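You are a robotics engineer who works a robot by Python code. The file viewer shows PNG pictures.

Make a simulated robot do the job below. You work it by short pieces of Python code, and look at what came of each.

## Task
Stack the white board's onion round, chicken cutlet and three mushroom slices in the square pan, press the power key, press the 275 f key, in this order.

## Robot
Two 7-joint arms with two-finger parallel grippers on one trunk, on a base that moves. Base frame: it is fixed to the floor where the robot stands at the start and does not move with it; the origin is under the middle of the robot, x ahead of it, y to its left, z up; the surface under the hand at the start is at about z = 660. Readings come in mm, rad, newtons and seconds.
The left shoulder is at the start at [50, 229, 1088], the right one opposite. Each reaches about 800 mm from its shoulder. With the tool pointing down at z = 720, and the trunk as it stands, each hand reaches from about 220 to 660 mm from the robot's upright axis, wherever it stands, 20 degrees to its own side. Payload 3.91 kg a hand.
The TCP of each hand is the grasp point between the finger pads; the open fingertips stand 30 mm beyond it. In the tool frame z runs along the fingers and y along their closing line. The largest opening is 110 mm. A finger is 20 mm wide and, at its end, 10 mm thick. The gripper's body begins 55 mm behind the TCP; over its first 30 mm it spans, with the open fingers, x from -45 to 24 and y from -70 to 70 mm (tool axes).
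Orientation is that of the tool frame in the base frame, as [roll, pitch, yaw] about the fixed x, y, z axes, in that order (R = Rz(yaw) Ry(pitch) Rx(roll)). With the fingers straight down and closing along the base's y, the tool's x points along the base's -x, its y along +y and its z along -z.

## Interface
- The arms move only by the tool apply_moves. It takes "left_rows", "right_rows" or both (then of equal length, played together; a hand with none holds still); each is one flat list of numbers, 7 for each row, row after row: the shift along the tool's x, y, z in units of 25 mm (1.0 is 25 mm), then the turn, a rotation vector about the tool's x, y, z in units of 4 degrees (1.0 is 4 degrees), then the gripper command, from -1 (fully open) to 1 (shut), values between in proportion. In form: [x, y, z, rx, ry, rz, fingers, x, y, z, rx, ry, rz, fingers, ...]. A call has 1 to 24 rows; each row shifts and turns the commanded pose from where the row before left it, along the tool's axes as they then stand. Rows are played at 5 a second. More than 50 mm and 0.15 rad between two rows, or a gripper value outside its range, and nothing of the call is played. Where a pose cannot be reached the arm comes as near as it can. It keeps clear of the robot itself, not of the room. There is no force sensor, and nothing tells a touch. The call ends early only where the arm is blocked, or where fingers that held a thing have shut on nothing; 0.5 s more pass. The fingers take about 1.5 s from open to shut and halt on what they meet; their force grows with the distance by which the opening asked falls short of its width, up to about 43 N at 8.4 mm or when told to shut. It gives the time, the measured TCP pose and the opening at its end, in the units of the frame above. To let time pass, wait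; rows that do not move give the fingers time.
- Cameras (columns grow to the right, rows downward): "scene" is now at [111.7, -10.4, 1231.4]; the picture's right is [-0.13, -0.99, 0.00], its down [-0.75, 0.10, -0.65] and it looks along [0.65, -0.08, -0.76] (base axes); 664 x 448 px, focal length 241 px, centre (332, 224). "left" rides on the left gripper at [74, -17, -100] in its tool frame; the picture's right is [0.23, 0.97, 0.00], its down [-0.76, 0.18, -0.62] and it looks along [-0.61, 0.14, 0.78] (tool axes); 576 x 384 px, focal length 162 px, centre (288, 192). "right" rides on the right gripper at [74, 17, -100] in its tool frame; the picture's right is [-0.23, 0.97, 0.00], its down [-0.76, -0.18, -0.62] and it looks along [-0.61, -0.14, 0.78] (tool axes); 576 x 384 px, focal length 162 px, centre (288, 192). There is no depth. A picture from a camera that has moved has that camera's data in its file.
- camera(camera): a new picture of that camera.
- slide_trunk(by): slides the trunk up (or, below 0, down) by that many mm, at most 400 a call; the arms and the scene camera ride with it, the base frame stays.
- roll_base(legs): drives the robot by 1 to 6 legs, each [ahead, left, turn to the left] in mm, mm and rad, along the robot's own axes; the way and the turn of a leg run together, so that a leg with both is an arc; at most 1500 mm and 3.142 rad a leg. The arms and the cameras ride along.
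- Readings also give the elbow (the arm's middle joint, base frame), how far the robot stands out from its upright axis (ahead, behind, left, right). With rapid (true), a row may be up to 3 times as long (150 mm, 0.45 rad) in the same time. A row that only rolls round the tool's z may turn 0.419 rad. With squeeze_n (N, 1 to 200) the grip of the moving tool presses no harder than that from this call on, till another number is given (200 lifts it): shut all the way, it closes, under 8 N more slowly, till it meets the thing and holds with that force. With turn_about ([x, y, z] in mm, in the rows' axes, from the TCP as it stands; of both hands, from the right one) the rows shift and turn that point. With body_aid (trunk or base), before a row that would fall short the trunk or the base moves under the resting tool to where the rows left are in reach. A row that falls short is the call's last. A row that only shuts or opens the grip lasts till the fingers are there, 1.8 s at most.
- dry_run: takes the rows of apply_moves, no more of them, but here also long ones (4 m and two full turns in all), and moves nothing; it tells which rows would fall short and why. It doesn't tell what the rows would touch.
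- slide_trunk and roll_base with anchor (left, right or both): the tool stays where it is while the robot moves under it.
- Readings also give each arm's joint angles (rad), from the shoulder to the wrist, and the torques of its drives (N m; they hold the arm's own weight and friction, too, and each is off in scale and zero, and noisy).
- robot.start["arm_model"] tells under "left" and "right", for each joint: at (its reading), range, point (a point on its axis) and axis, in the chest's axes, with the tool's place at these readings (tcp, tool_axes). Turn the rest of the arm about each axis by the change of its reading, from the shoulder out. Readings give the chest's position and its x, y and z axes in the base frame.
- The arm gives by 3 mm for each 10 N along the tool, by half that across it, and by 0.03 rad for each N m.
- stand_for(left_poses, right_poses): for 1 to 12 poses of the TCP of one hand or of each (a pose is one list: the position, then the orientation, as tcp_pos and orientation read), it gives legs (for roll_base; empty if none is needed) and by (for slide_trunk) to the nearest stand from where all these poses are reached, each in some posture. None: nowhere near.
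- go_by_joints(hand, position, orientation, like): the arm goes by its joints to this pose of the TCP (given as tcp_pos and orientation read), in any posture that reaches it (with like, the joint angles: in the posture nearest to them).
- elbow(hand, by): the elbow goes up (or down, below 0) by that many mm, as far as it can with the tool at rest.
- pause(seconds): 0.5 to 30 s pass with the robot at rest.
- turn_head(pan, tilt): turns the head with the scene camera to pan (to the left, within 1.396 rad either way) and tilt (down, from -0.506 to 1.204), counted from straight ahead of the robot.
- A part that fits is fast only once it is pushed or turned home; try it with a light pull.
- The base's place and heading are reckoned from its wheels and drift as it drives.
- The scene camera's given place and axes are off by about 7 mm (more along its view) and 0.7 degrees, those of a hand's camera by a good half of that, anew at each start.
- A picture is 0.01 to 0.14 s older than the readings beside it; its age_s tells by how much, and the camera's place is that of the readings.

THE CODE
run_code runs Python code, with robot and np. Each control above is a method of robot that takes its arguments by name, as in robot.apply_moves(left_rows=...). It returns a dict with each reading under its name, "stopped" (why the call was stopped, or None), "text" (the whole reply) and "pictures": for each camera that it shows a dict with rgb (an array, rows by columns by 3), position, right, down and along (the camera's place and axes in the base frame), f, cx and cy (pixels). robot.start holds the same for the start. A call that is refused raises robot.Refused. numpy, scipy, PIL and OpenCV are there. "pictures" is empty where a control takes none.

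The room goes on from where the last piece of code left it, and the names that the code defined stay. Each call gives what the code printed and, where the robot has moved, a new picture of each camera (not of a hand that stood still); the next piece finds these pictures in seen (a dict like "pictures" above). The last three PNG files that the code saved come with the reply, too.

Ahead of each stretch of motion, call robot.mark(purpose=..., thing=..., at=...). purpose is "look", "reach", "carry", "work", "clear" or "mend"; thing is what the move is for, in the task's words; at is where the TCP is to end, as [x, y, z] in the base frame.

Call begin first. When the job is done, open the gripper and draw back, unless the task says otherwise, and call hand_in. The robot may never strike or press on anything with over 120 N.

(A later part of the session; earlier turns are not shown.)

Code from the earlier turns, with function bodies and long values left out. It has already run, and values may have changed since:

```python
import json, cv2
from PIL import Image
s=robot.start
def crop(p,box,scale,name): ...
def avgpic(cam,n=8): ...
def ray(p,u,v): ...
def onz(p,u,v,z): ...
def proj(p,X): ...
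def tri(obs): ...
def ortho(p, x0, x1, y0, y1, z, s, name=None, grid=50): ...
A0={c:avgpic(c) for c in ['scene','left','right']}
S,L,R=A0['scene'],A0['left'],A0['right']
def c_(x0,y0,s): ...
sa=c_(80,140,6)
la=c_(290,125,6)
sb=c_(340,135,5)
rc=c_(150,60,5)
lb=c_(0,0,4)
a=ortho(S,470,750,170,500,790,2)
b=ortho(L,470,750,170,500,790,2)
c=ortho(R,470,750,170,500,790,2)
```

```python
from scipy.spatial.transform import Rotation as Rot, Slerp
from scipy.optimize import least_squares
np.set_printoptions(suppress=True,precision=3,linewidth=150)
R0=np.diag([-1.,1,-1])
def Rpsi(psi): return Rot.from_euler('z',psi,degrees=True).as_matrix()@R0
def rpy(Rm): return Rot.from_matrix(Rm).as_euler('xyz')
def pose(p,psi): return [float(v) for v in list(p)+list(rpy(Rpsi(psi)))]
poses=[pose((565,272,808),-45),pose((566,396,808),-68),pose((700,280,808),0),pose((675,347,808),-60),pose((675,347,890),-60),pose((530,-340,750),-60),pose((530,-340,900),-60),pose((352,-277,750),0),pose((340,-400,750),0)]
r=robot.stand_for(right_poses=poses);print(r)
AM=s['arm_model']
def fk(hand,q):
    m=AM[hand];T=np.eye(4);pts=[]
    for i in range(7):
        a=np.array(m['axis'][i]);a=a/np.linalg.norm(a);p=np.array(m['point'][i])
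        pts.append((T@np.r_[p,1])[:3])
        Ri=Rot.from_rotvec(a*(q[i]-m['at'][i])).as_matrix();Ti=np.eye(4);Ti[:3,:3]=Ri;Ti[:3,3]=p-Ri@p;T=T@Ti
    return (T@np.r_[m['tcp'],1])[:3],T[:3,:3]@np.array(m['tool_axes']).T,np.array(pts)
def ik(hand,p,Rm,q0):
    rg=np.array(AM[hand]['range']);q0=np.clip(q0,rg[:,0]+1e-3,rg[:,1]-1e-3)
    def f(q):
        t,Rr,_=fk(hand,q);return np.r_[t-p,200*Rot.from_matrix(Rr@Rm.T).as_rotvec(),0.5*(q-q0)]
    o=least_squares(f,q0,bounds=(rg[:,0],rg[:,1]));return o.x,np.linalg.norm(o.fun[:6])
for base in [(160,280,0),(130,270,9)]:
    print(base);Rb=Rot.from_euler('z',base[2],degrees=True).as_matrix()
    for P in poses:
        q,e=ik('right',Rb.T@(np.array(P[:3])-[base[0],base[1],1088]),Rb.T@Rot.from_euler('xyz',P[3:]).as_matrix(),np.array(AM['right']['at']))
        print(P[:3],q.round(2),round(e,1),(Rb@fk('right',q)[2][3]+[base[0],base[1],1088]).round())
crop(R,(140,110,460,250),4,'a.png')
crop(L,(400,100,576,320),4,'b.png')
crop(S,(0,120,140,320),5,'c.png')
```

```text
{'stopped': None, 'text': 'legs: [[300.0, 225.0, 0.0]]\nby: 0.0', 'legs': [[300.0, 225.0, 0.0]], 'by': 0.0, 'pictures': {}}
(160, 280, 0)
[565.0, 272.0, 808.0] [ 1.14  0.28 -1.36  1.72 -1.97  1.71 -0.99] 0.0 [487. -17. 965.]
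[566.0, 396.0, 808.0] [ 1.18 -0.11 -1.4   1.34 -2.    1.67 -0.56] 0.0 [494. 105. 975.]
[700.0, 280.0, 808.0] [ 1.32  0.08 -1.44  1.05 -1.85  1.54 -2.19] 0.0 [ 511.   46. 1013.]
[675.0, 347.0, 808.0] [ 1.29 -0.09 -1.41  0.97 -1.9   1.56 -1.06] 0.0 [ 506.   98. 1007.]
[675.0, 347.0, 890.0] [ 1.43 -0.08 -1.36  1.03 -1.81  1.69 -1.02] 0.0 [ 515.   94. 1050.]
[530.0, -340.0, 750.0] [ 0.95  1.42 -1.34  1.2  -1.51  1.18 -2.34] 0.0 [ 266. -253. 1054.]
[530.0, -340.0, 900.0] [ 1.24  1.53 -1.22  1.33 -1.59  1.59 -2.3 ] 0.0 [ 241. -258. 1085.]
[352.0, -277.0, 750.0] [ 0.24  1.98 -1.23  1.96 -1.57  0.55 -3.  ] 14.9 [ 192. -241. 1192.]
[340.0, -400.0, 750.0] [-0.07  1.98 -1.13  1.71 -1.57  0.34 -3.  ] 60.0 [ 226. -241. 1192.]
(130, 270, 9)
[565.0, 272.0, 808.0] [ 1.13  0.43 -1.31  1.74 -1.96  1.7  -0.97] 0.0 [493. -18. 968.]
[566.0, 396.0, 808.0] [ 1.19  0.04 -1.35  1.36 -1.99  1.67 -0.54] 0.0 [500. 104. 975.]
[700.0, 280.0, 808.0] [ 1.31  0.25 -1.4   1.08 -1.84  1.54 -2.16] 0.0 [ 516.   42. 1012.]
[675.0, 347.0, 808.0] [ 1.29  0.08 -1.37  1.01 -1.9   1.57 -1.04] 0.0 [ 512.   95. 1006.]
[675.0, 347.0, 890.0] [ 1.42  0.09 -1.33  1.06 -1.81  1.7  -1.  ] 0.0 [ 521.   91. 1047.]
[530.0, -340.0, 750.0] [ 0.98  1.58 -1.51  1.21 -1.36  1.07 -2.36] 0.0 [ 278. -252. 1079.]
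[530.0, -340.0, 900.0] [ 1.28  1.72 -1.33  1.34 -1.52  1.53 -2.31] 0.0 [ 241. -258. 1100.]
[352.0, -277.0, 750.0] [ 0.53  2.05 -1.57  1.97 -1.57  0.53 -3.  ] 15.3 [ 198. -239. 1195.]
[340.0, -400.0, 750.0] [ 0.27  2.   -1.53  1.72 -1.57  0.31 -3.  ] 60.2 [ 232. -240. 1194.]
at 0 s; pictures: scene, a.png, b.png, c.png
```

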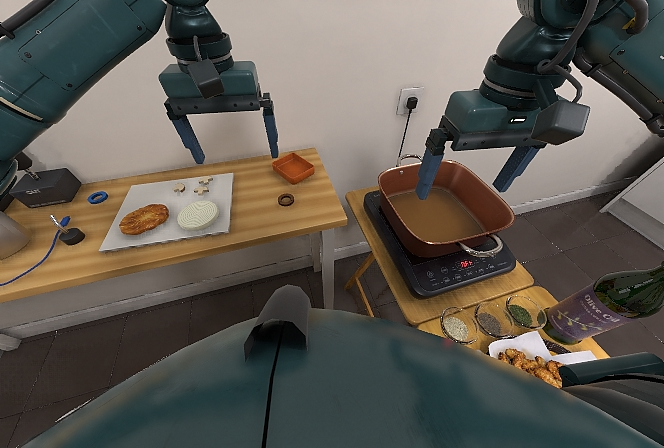

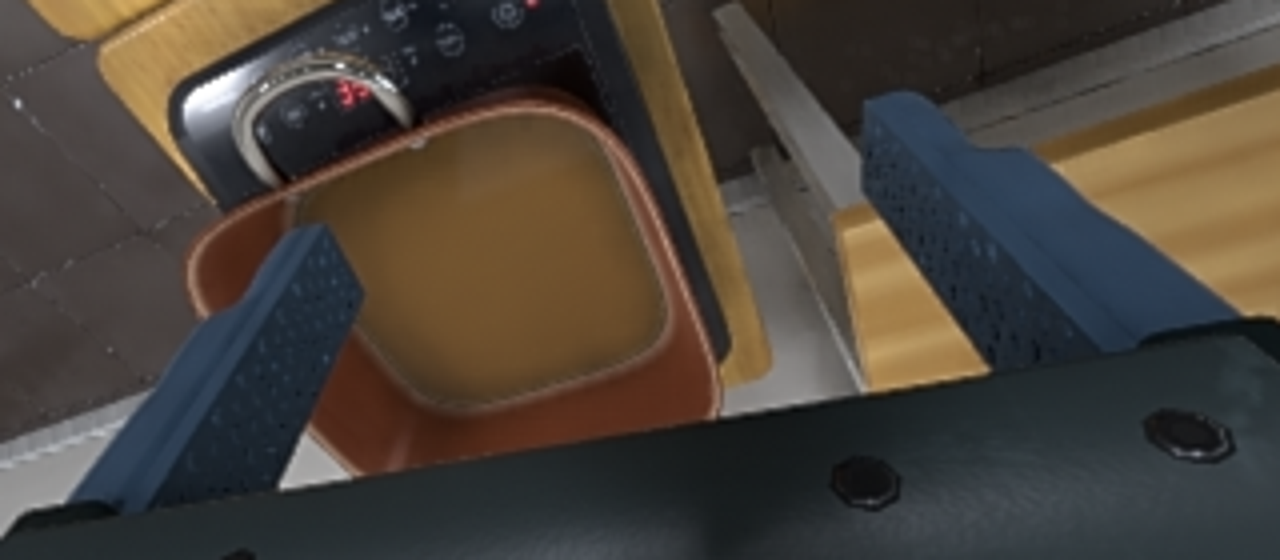

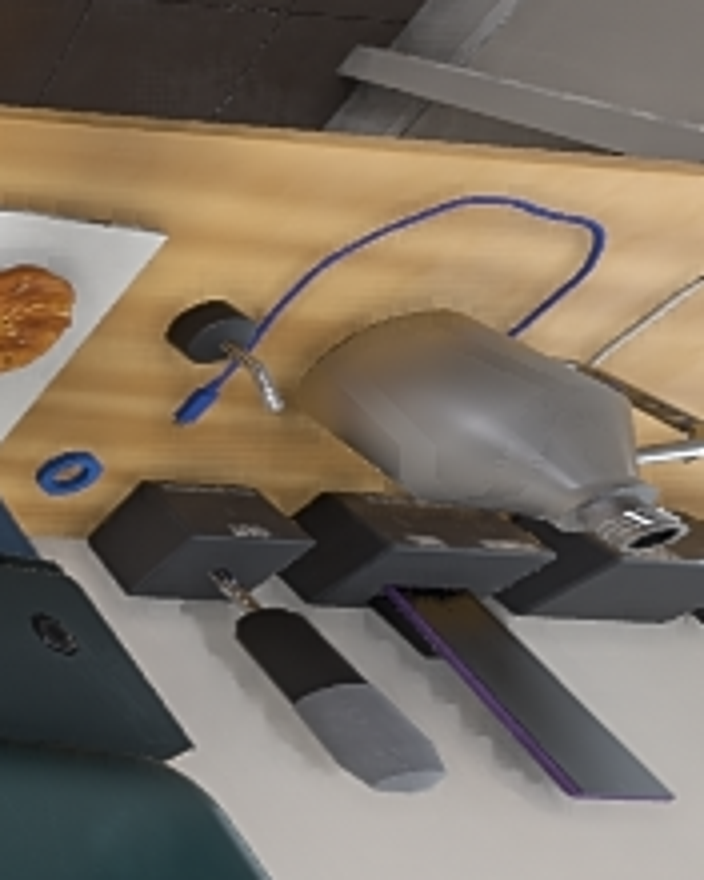

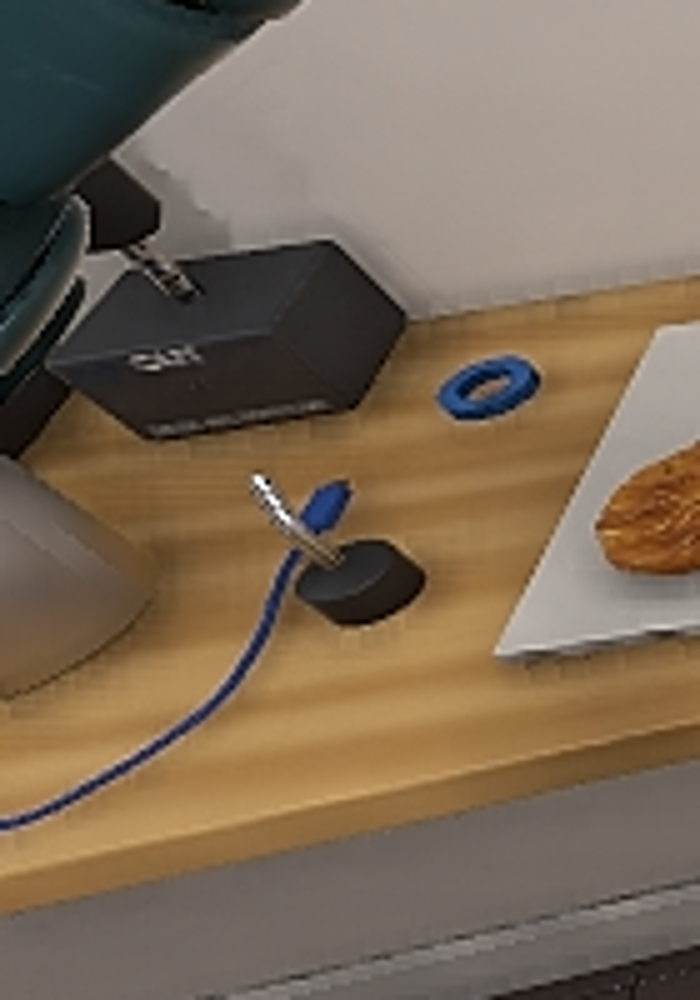

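```python
state=dict(s)
def upd(r):
    for k,v in r.items():
        if k not in('pictures','text'): state[k]=v
    return r
def cur(hand='right'):
    return np.array(state[hand+'_tcp_pos'],float),Rot.from_euler('xyz',state[hand+'_orientation']).as_matrix()
def gcmd(op): return float(np.clip(1-2*op/110,-1,1))
def rows_from(poses,hand='right',start=None):
    p,Rm=start or cur(hand);out=[]
    for q,Rq,g in poses:
        out+=list(Rm.T@(q-p)/25)+list(np.degrees(Rot.from_matrix(Rm.T@Rq).as_rotvec())/4)+[g];p,Rm=q,Rq
    return [float(x) for x in out]
def path(vias,Rend,g0,g1=None,hand='right',step=42,rad=60,rot=(0,1),gr=(0,1),nmin=2,start=None,ease=True):
    """rounded polyline from the current pose through vias; turn and grip change are spread over a part of the way"""
    p,Rm=start or cur(hand);g1=g0 if g1 is None else g1
    V=[p]+[np.array(v,float) for v in vias];pts=[V[0]]
    for i in range(1,len(V)-1):
        a,b=V[i-1]-V[i],V[i+1]-V[i];la_,lb_=np.linalg.norm(a),np.linalg.norm(b)
        A=V[i]+a/la_*min(rad,la_/2);B=V[i]+b/lb_*min(rad,lb_/2)
        pts+=[(1-t)**2*A+2*t*(1-t)*V[i]+t*t*B for t in np.linspace(0,1,20)]
    pts=np.array(pts+[V[-1]]);d=np.r_[0,np.cumsum(np.linalg.norm(np.diff(pts,axis=0),axis=1))];Lg=max(d[-1],1e-6)
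    rv=Rot.from_matrix(Rend@Rm.T).as_rotvec();ang=np.linalg.norm(rv)
    u=np.linspace(0,1,801);um=(u[1:]+u[:-1])/2
    v=np.full(800,float(step))
    if ease: v=np.minimum(v,np.sqrt(2*16*(np.minimum(um,1-um)*Lg+1)))
    dt=np.maximum(Lg/v,((um>rot[0])&(um<rot[1]))*ang/(rot[1]-rot[0])/0.14)/800
    T=np.r_[0,np.cumsum(dt)];n=max(nmin,int(np.ceil(T[-1])));out=[]
    for k in range(1,n+1):
        f=np.interp(T[-1]*k/n,T,u)
        q=np.array([np.interp(f*Lg,d,pts[:,j]) for j in range(3)])
        fr=np.clip((f-rot[0])/(rot[1]-rot[0]),0,1);fg=np.clip((f-gr[0])/(gr[1]-gr[0]),0,1)
        out.append((q,Rot.from_rotvec(rv*fr).as_matrix()@Rm,g0+(g1-g0)*fg))
    return out
def psi_of(Rm): return np.degrees(np.arctan2(-Rm[1,0],-Rm[0,0]))
def brief(r,hand='right'):
    p,Rm=cur(hand)
    print('t',state['time'],'stopped',r['stopped'],'tcp',p,'psi',round(psi_of(Rm),1),'zaxis',Rm[:,2],'open',state[hand+'_opening'],'\n q',state[hand+'_joint angles'],'tau',state[hand+'_joint torques'],'elbow',state[hand+'_elbow'],'chest',state['chest position'])
def play(poses,hand='right',start=None,**kw):
    rows=rows_from(poses,hand,start)
    for i in range(0,len(rows),168):
        r=upd(robot.apply_moves(**{hand+'_rows':rows[i:i+168]},**kw))
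        if r['stopped']: print(r['text']);break
    brief(r,hand);return r
def dry(poses,hand='right'):
    if len(poses)>24: poses=[poses[int(round(i))] for i in np.linspace(0,len(poses)-1,24)]
    r=robot.dry_run(**{hand+'_rows':rows_from(poses,hand)});print(len(poses),r['text']);return r
p,Rm=cur()
for t,o in [((10,-55,30),(220.75,166)),((-10,-55,30),(231,183)),((10,55,30),(356,135.25)),((-10,55,30),(355.25,156.5))]:
    print(t,proj(R,p+Rm@np.array(t)),o)
print('cam in tool',Rm.T@(R['position']-p),Rm.T@R['right'],Rm.T@R['down'],Rm.T@R['along'])
lb2=c_(400,100,4);sc2=c_(0,120,5)
print('tube top',tri([(S,*sc2(258,478)),(L,*lb2(277,407))]))
print('bottle base',onz(L,*lb2(390,390),770),'top',[onz(L,*lb2(650,530),z) for z in (900,950,1000)])
pl=path([(245,320,985)],Rpsi(-30),-1,hand='left');dry(pl,'left');
```

```text
(10, -55, 30) [228.932 170.535] (220.75, 166)
(-10, -55, 30) [237.778 187.073] (231, 183)
(10, 55, 30) [348.772 144.842] (356, 135.25)
(-10, 55, 30) [348.788 165.214] (355.25, 156.5)
cam in tool [  74.51    17.395 -101.91 ] [-0.229  0.973  0.   ] [-0.761 -0.179 -0.624] [-0.607 -0.143  0.782]
tube top (array([551.8, 562.7, 837. ]), [array([-0.1, -0.1]), array([-0.1, -0. ])])
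bottle base [555.57  739.326 770.   ] top [array([546.117, 744.776, 900.   ]), array([513.286, 598.476, 950.   ]), array([ 480.454,  452.175, 1000.   ])]
10 every row is in reach
at 0 s; pictures: scene
```

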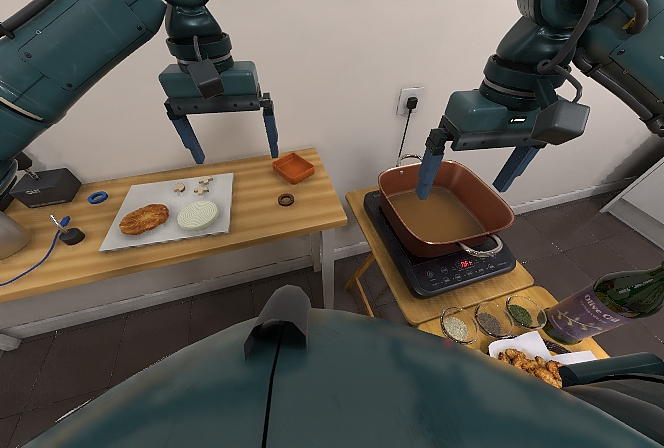

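```python
def overlay(p,box,scale,name,pts=(),lines=(),col=(255,0,0)):
    im=Image.fromarray(np.clip(p['rgb'],0,255).astype(np.uint8)).crop(box)
    im=np.array(im.resize((int(im.width*scale),int(im.height*scale)),Image.BICUBIC))
    f=lambda X:((proj(p,X)-box[:2])*scale)
    for X in pts: cv2.drawMarker(im,tuple(int(v) for v in f(X)),col,cv2.MARKER_CROSS,10,1)
    for Ln in lines: cv2.polylines(im,[f(np.array(Ln)).astype(np.int32)],False,(0,255,0),1,cv2.LINE_AA)
    if name: Image.fromarray(im).save(name)
    return im
def tips(hand,op=None,z=30):
    p,Rm=cur(hand);op=op or state[hand+'_opening']
    return [p+Rm@np.array((x,y*op/2,z)) for y in(-1,1) for x in (10,-10)]
a=overlay(S,(150,70,300,180),5,None,tips('left')+tips('left',z=0));b=overlay(S,(400,100,550,210),5,None,tips('right')+tips('right',z=0))
Image.fromarray(np.hstack([a,b])).save('a.png')
overlay(L,(140,110,460,250),4,'b.png',tips('left')+tips('left',z=0));overlay(R,(140,110,460,250),4,'c.png',tips('right')+tips('right',z=0));
```

```text
at 0 s; pictures: a.png, b.png, c.png
```

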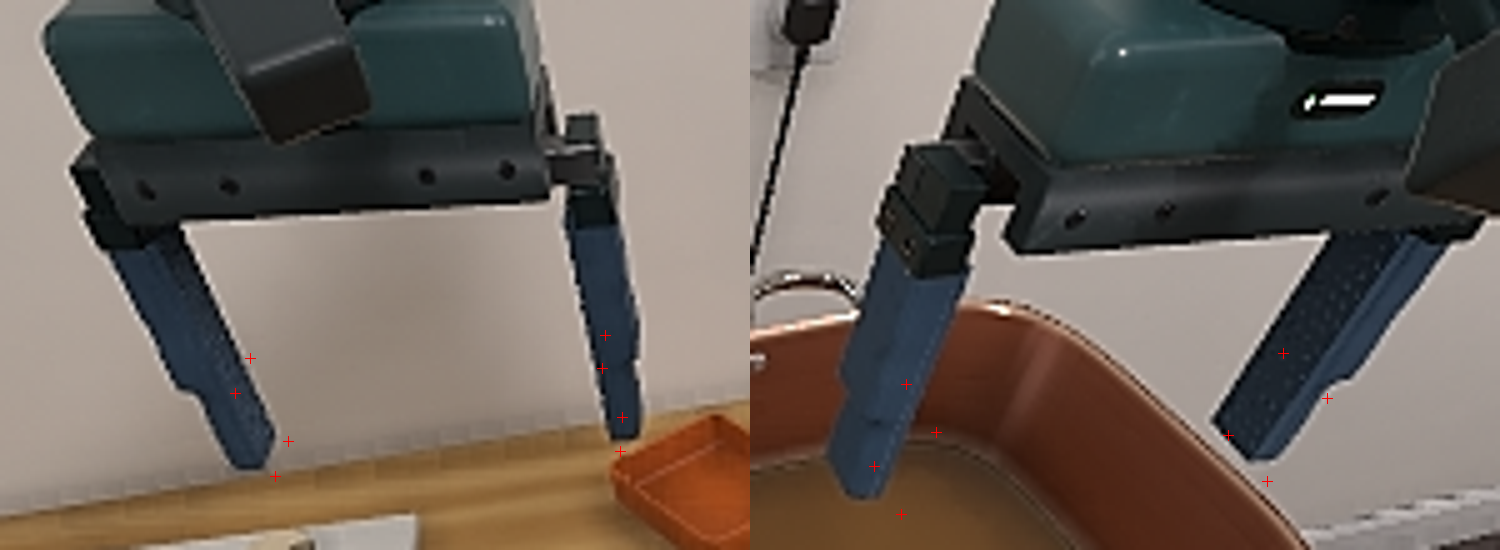

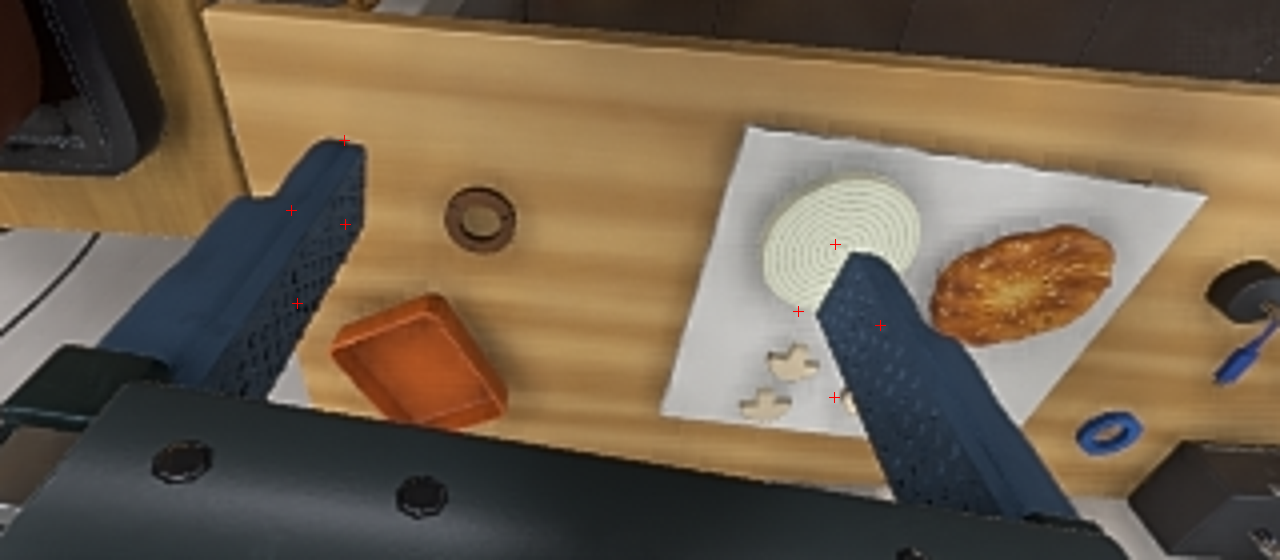

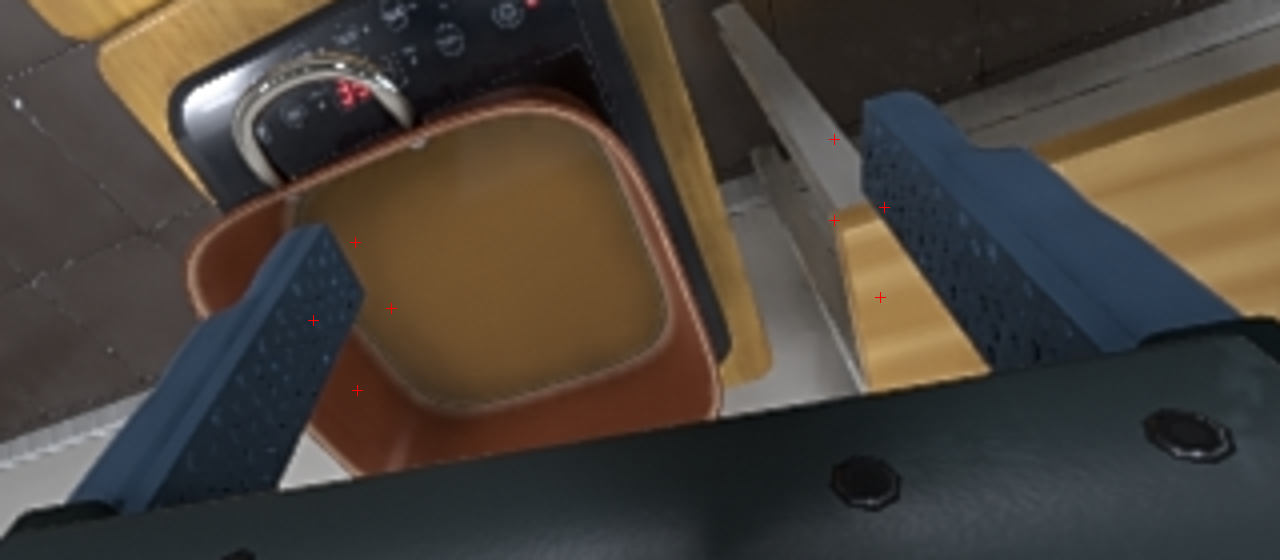

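```python
def zoom(p,box,scale,name=None,tick=10,gamma=1):
    rgb=255*(np.clip(p['rgb'],0,255)/255.)**gamma
    im=Image.fromarray(rgb.astype(np.uint8)).crop(box)
    im=np.array(im.resize((int(im.width*scale),int(im.height*scale)),Image.BICUBIC))
    if name: Image.fromarray(im).save(name)
    return im
def patches(obs,name,h=10,sc=10,cols=8,gamma=.8):
    ims=[]
    for lab,p,u,v in obs:
        xs=(u-.5+(np.arange(2*h*sc)+.5)/sc-h).astype(np.float32);ys=(v-.5+(np.arange(2*h*sc)+.5)/sc-h).astype(np.float32)
        X,Y=np.meshgrid(xs,ys);im=cv2.remap((255*(np.clip(p['rgb'],0,255)/255.)**gamma).astype(np.uint8),X,Y,cv2.INTER_CUBIC)
        cv2.drawMarker(im,(h*sc,h*sc),(255,0,0),cv2.MARKER_CROSS,12,1);cv2.putText(im,lab,(2,14),0,.5,(0,255,0),1);im[:,-1]=255;im[-1]=255;ims.append(im)
    while len(ims)%cols: ims.append(ims[0]*0)
    Image.fromarray(np.vstack([np.hstack(ims[i:i+cols]) for i in range(0,len(ims),cols)])).save(name)
zoom(R,(300,80,576,230),6,'a.png',gamma=.8)
zoom(R,(100,0,420,290),4,'b.png',gamma=.8)
zoom(L,(160,0,460,280),4,'c.png',gamma=.8);
```

```text
at 0 s; pictures: a.png, b.png, c.png
```

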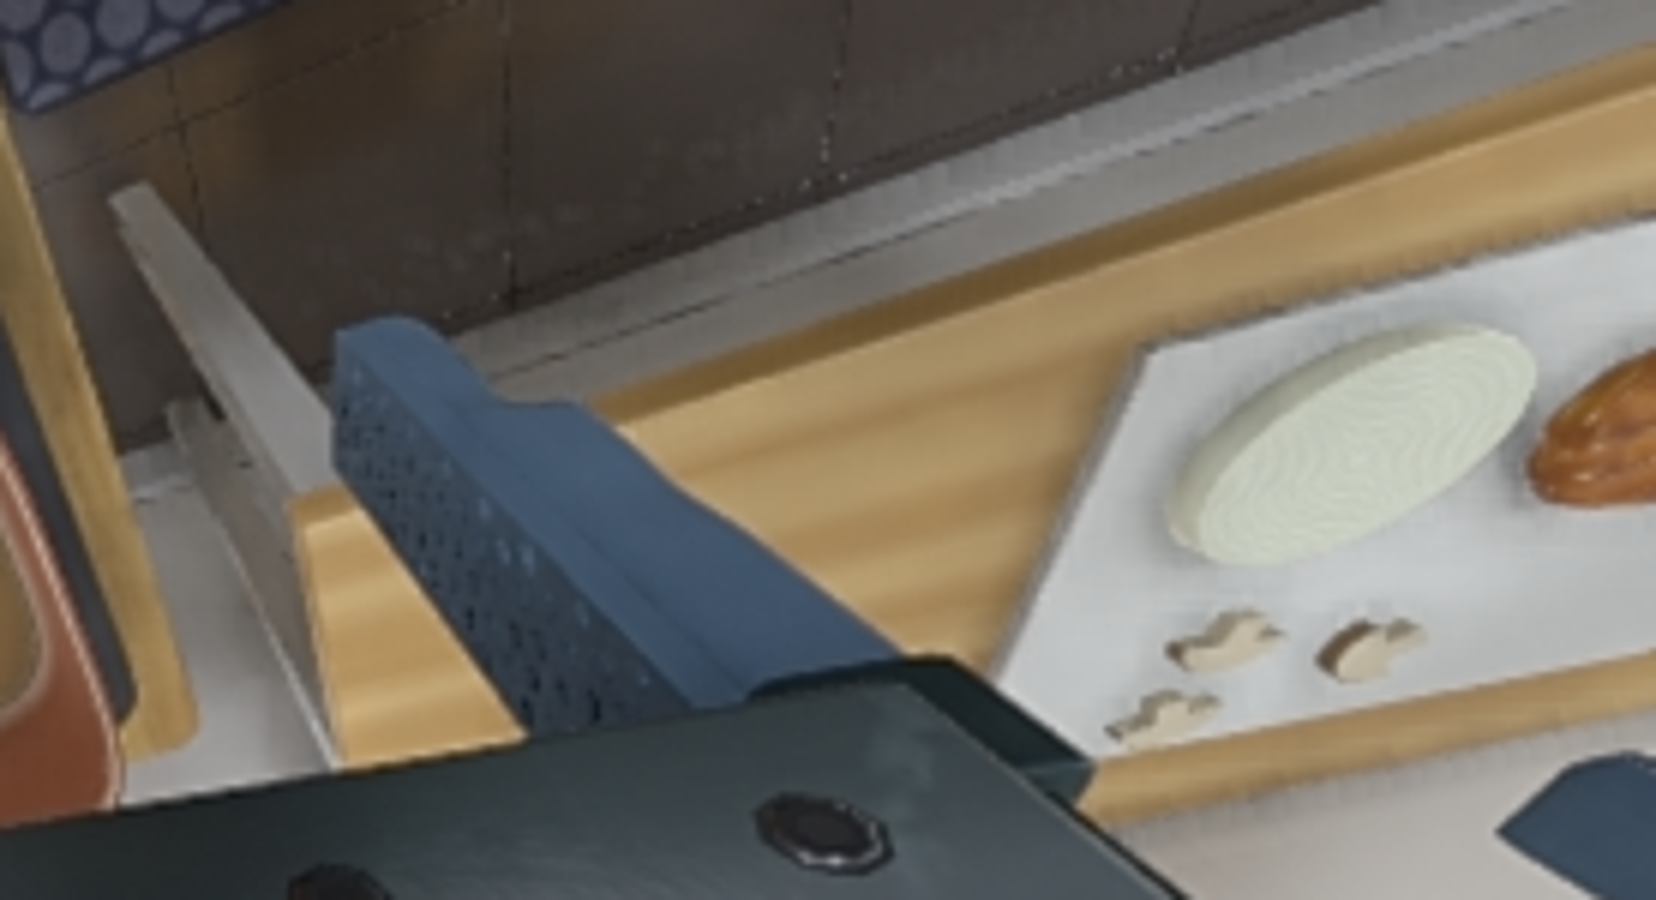

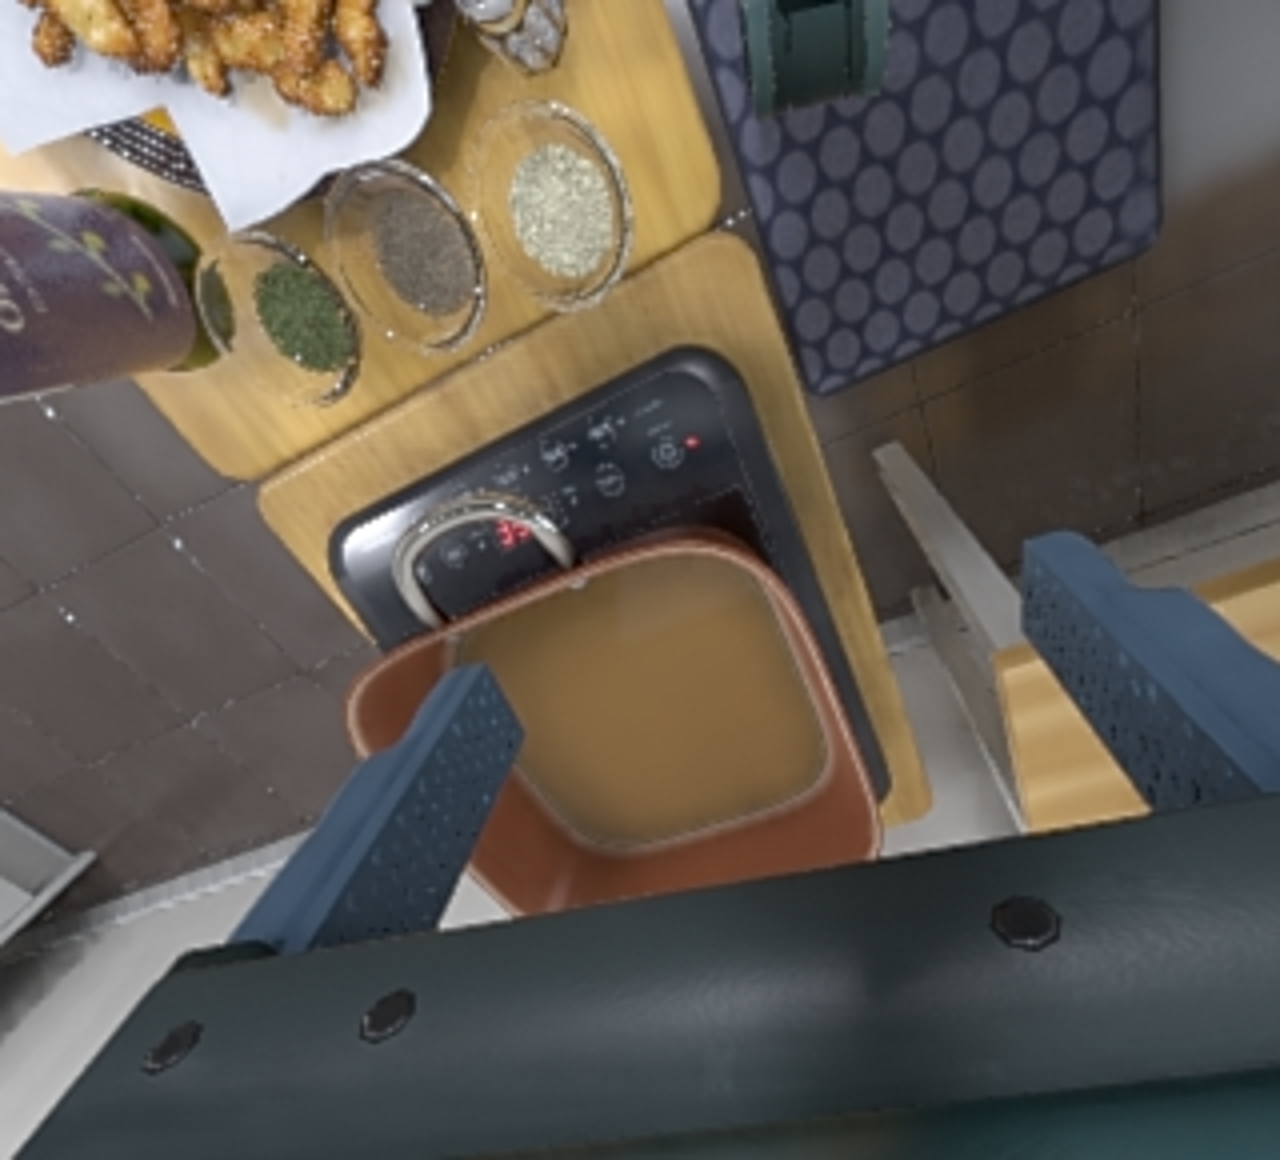

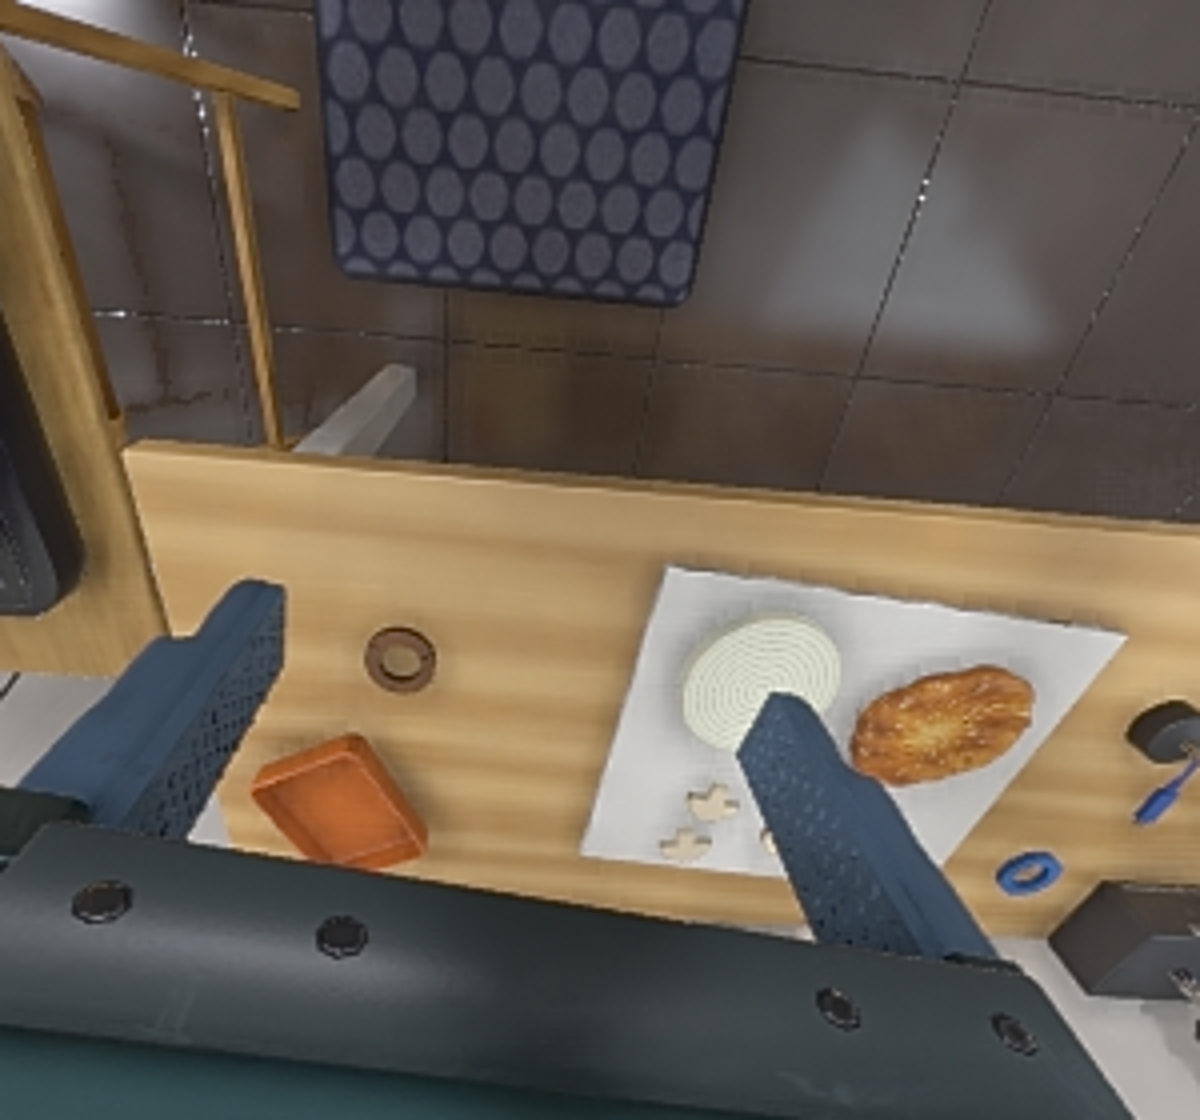

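```python
for c in A0: A0[c]['cam']=c;A0[c]['hands']={h:cur(h) for h in('left','right')};A0[c]['ep']=0
ra=c_(300,80,6);rb=c_(100,0,4);lc=c_(160,0,4);s2=c_(0,0,2);sl=c_(150,70,5);sr=c_(400-150,100,5)
W={ # world points
'bNR':[(S,*sa(893,545)),(L,*la(221,100)),(R,*ra(1150,353))],
'bNL':[(S,*sa(113,663)),(L,*la(912,206))],
'bFR':[(S,*sa(920,198)),(L,*la(90,530))],
'm1':[(S,*sa(727,298)),(L,*la(287,457)),(R,*ra(1230,648))],
'm2':[(S,*sa(752,235)),(L,*la(246,521)),(R,*ra(1166,724))],
'm3':[(S,*sa(594,283)),(R,*ra(1373,654))],
'onion':[(S,*sa(703,445)),(R,*ra(1366,456))],
'ring':[(S,286,198.5),(L,*lb(1040,660))],
'blue':[(S,*sa(106,340)),(L,*la(767,562))],
'tcorner':[(S,347.5,218.5),(L,*lb(764,450)),(R,*ra(303,530))],
'rivet':[(S,*sb(308,186)),(L,*lb(421,624))],
'power':[(S,*sb(451,694)),(R,*rc(584,266))],
'k2':[(S,*sb(521,675)),(R,*rc(512,299))],
'k3':[(S,*sb(533,724)),(R,*rc(503,236))],
'k4':[(S,*sb(591,709)),(R,*rc(444,267))],
'tube':[(S,*sc2(258,478)),(L,*lb2(277,407))],
'paper':[(S,*sb(989,980)),(R,*rb(230,233))],
'sp1':[(S,*sb(578,970)),(R,*rb(563,211))],
'sp3':[(S,*sb(897,905)),(R,*rb(303,316))],
'f1':[(L,*lc(446,341)),(R,*rb(920,402))],
'f2':[(L,*lc(656,358)),(R,*rb(1134,306))],
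'mat1':[(L,*lc(378,236)),(R,*rb(848,354))],
'mat2':[(L,*lc(637,260)),(R,*rb(1097,235))],
}
Z0={'f1':0,'f2':0}
TP={'T1':(10,-55,30),'T2':(-10,-55,30),'T3':(10,55,30),'T4':(-10,55,30)}
TO=[('T1','right',R,220.75,166),('T2','right',R,231,183),('T3','right',R,356,135.25),('T4','right',R,355.3,157.5),
('T1','left',L,*lc(285,589)),('T2','left',L,*lc(284,668)),('T3','left',L,*lc(773,692)),('T4','left',L,*lc(737,755)),
('s1','right',R,*rb(172,1047)),('s2','right',R,*rb(387,1016)),('s3','right',R,*rb(1026,922)),('s4','right',R,*ra(822,832)),
('s1','left',L,*lc(102,901)),('s2','left',L,*lc(342,936)),('s3','left',L,*lc(838,1008)),('s4','left',L,*lc(1015,1033)),
('s4','left',S,*sl(146,189)),('s3','left',S,*sl(229,187)),('s2','left',S,*sl(427,176)),('s1','left',S,*sl(507,171)),
('s4','right',S,*sr(1075,218)),('s3','right',S,*sr(1165,211)),('s2','right',S,*sr(1377,196)),
('T2','right',S,*sr(1213,422)),('T1','right',S,*sr(1250,461)),('T3','right',S,*sr(877,497)),('T4','left',S,*sl(275,435)),('T3','left',S,*sl(264,468))]
CAL={c:np.zeros(6) for c in('scene','left','right')}
def corr(p,cal=None):
    c=(cal or CAL)[p['cam']];M=np.array([p['right'],p['down'],p['along']]).T
    q=dict(p);q['position']=np.array(p['position'])+M@c[:3];M2=M@Rot.from_rotvec(np.radians(c[3:])).as_matrix()
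    q['right'],q['down'],q['along']=M2.T;return q
def old2new(X,b): return Rot.from_euler('z',b[2],degrees=True).apply(X-np.array([150,270,0]))+[150+b[0],270+b[1],0]
def ba(verbose=True):
    global CAL,PTS,BASE
    names=list(W);x0=np.r_[np.concatenate([CAL[c] for c in CAL]),[0,0,0],[15,48,27,-62],np.concatenate([tri([(corr(p),u,v) for p,u,v in W[n]])[0] for n in names])]
    def f(x,lab=None):
        cal={c:x[6*i:6*i+6] for i,c in enumerate(CAL)};b=x[18:21];sx,y1,y2,sz=x[21:25];X=x[25:].reshape(-1,3);res=[];cache={}
        def cp(p):
            if id(p) not in cache: cache[id(p)]=corr(p,cal)
            return cache[id(p)]
        tp=dict(TP,s1=(sx,-y1,sz),s2=(sx,-y2,sz),s3=(sx,y2,sz),s4=(sx,y1,sz));Xo=old2new(X,b)
        for n,Xi,Xoi in zip(names,X,Xo):
            for p,u,v in W[n]:
                e=proj(cp(p),Xoi if p['ep']==0 else Xi)-[u,v];res+=list(e/.4)
                if lab is not None: lab.append((n,p['cam'],p['ep'],e))
            if n in Z0: res.append((Xi[2]-Z0[n])/2)
        for n,h,p,u,v in TO:
            t,Rm=p['hands'][h];e=proj(cp(p),t+Rm@np.array(tp[n] if isinstance(n,str) else n))-[u,v];res+=list(e/.8)
            if lab is not None: lab.append((str(n)+h,p['cam'],p['ep'],e))
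        for c in cal: res+=list(cal[c]/(np.array([7,7,12,.7,.7,.7])*(1 if c=='scene' else .7)))
        res+=list(b/[15,15,1.5])
        return np.array(res)
    o=least_squares(f,x0,loss='soft_l1',f_scale=2);lab=[];f(o.x,lab)
    sd=np.sqrt(np.diag(np.linalg.inv(o.jac.T@o.jac)))
    CAL={c:o.x[6*i:6*i+6] for i,c in enumerate(CAL)};PTS=dict(zip(names,o.x[25:].reshape(-1,3)));BASE=o.x[18:21]
    for i,c in enumerate(CAL): print(c,CAL[c].round(2),sd[6*i:6*i+6].round(2))
    print('base',BASE,'screws',o.x[21:25],'rms',np.sqrt(np.mean([l[3]**2 for l in lab])))
    if verbose:
        for n,d in zip(names,sd[25:].reshape(-1,3)): print(n,PTS[n].round(1),d.round(1))
    print([(l[0],l[1],l[2],l[3].round(1)) for l in lab if abs(l[3]).max()>1])
ba()
```

```text
scene [ 2.55  6.1  -0.86  0.22  0.15  0.29] [1.22 1.77 0.75 0.27 0.14 0.1 ]
left [-3.41 -1.3  -1.29 -0.26 -0.27 -0.31] [0.36 0.68 0.6  0.24 0.16 0.14]
right [-0.26  2.28 15.75 -0.14  0.41  0.32] [0.27 0.63 0.55 0.25 0.12 0.09]
base [0.003 0.001 0.   ] screws [ 22.678  45.838  25.143 -62.278] rms 0.31794748556050945
bNR [513.9 191.2 767.9] [15.2 17.8  2. ]
bNL [489.7 475.6 772.1] [16.1 17.8  3. ]
bFR [748.7 210.9 768.9] [17.3 22.   7.3]
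m1 [668.1 284.9 779.1] [15.2 20.3  2.7]
m2 [714.7 283.2 778.6] [15.3 21.2  2.9]
m3 [687.8 350.4 778.7] [15.5 20.8  2.9]
onion [565.8 270.8 785.6] [15.2 18.7  2.4]
ring [606.7  50.4 772.7] [16.4 19.2  4. ]
blue [681.5 565.8 774.7] [17.7 21.4  4.8]
tcorner [ 524.8 -108.1  757. ] [18.  17.9  1.8]
rivet [ 649.8 -288.4  796.6] [21.2 20.1  3. ]
power [ 360.8 -282.3  714.5] [20.9 16.1  3.9]
k2 [ 366.3 -319.5  714.9] [21.6 16.1  4.1]
k3 [ 340.3 -313.5  715.5] [21.5 15.9  3.9]
k4 [ 346.3 -346.   711.9] [22.1 16.   4.2]
tube [553.4 561.7 833.4] [17.  18.8  2.8]
paper [ 214.8 -477.2  677.9] [24.7 15.4  4.1]
sp1 [ 245.2 -307.8  667.1] [21.4 15.3  3.6]
sp3 [ 253.7 -470.4  664. ] [24.6 15.6  4.7]
f1 [521.6  -1.8  -0.1] [17.2 18.   2. ]
f2 [471.  302.6  -0.3] [15.7 17.4  2. ]
mat1 [ 426.3 -104.4   44.7] [18.5 16.8 11.6]
mat2 [372.8 232.8  23.9] [15.7 16.6 12.4]
[('T4right', 'right', 0, array([-0.5,  1.1])), ('T1left', 'left', 0, array([ 0.5, -1.1])), ('T2right', 'scene', 0, array([-0.2, -1.1])), ('T3right', 'scene', 0, array([ 1.9, -0.3]))]
at 0 s; pictures: none, as the robot has not moved
```

```python
robot.mark(purpose='clear',thing='left hand, out of the way of the white board',at=[245,320,985])
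play(pl,'left')
robot.mark(purpose='reach',thing='onion round',at=[513,66,1024])
r=upd(robot.roll_base(legs=[[150,270,0.08]]));print(r['text'])
```

```text
t 2.5 stopped None tcp [245.3 320.8 983.7] psi -29.9 zaxis [ 0.003  0.003 -1.   ] open 109.9 
 q [1.689, 1.613, -1.278, 2.494, 1.899, -1.819, 0.398] tau [3.46, -1.3, 5.61, -1.63, -0.11, 0.08, -0.02] elbow [56.1, 540.8, 1097.3] chest [-0.4, 0.4, 1087.7]
time: 5.7
left_tcp_pos: [351.5, 611.5, 984.7]
left_orientation: [3.137, -0.001, 2.71]
left_opening: 109.9
left_joint angles: [1.689, 1.614, -1.278, 2.494, 1.899, -1.82, 0.398]
left_joint torques: [3.67, -1.47, 5.75, -1.93, -0.09, 0.13, -0.05]
left_elbow: [145.1, 811.5, 1094.5]
right_tcp_pos: [501.8, 68.9, 1024.1]
right_orientation: [-3.14, -0.001, -3.051]
right_opening: 109.9
right_joint angles: [1.482, 0.988, -0.995, 2.166, -1.316, 2.011, -1.922]
right_joint torques: [8.87, 0.87, 5.43, -1.24, 0.02, 0.01, -0.01]
right_elbow: [415.4, -189.0, 1085.3]
trunk travel left (down, up): [-308.0, 195.0]
robot x, y, heading: [137.7, 264.7, 0.092]
stands out: [391.0, 295.0, 602.0, 548.0]
chest position: [137.6, 269.0, 1088.8]
chest axes: [[0.9959, 0.091, 0.0], [-0.091, 0.9959, -0.0002], [0.0, 0.0002, 1.0]]
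head pan, tilt: [-0.126, 0.86]
at 6 s; pictures: scene, right, left
```

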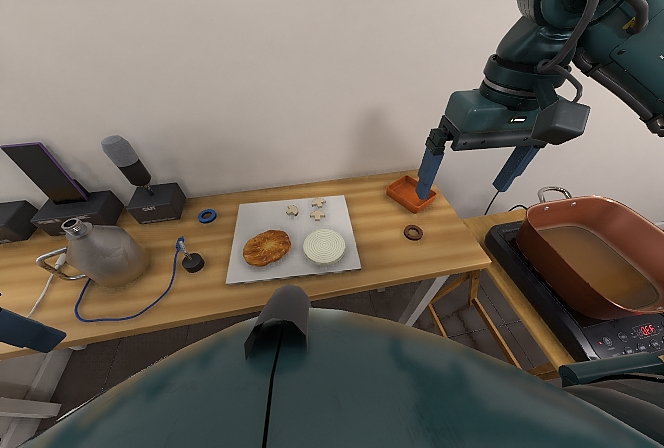

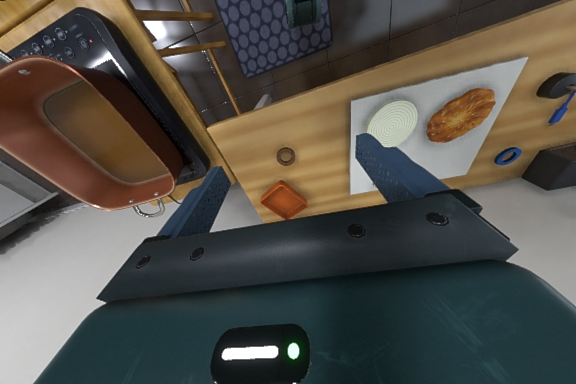

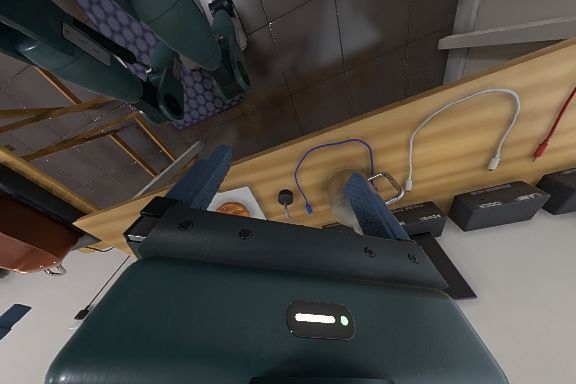

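```python
def snap(cam,n=6):
    rs=[robot.camera(camera=cam) for i in range(n)];upd(rs[-1]);ps=[r['pictures'][cam] for r in rs]
    p=dict(ps[-1]);p['rgb']=np.mean([np.asarray(q['rgb']).astype(float) for q in ps],0)
    p['cam']=cam;p['hands']={h:cur(h) for h in('left','right')};p['ep']=1;p['op']=state['right_opening'];return p
S1,R1,L1=snap('scene',3),snap('right'),snap('left')
print(state['time'],cur()[0],R1['position'],S1['position'])
zoom(S1,(170,165,430,295),6,'a.png')
zoom(R1,(260,40,560,230),5,'b.png')
a=zoom(S1,(464,170,664,380),4.5,gamma=.7);b=zoom(R1,(0,0,230,210+15),4.2,gamma=.7)
Image.fromarray(np.hstack([a,b])).save('c.png')
```

```text
5.7 [ 501.8   68.9 1024.1] [ 425.2   79.1 1124.6] [ 249.2  268.6 1231.3]
at 6 s; pictures: a.png, b.png, c.png
```

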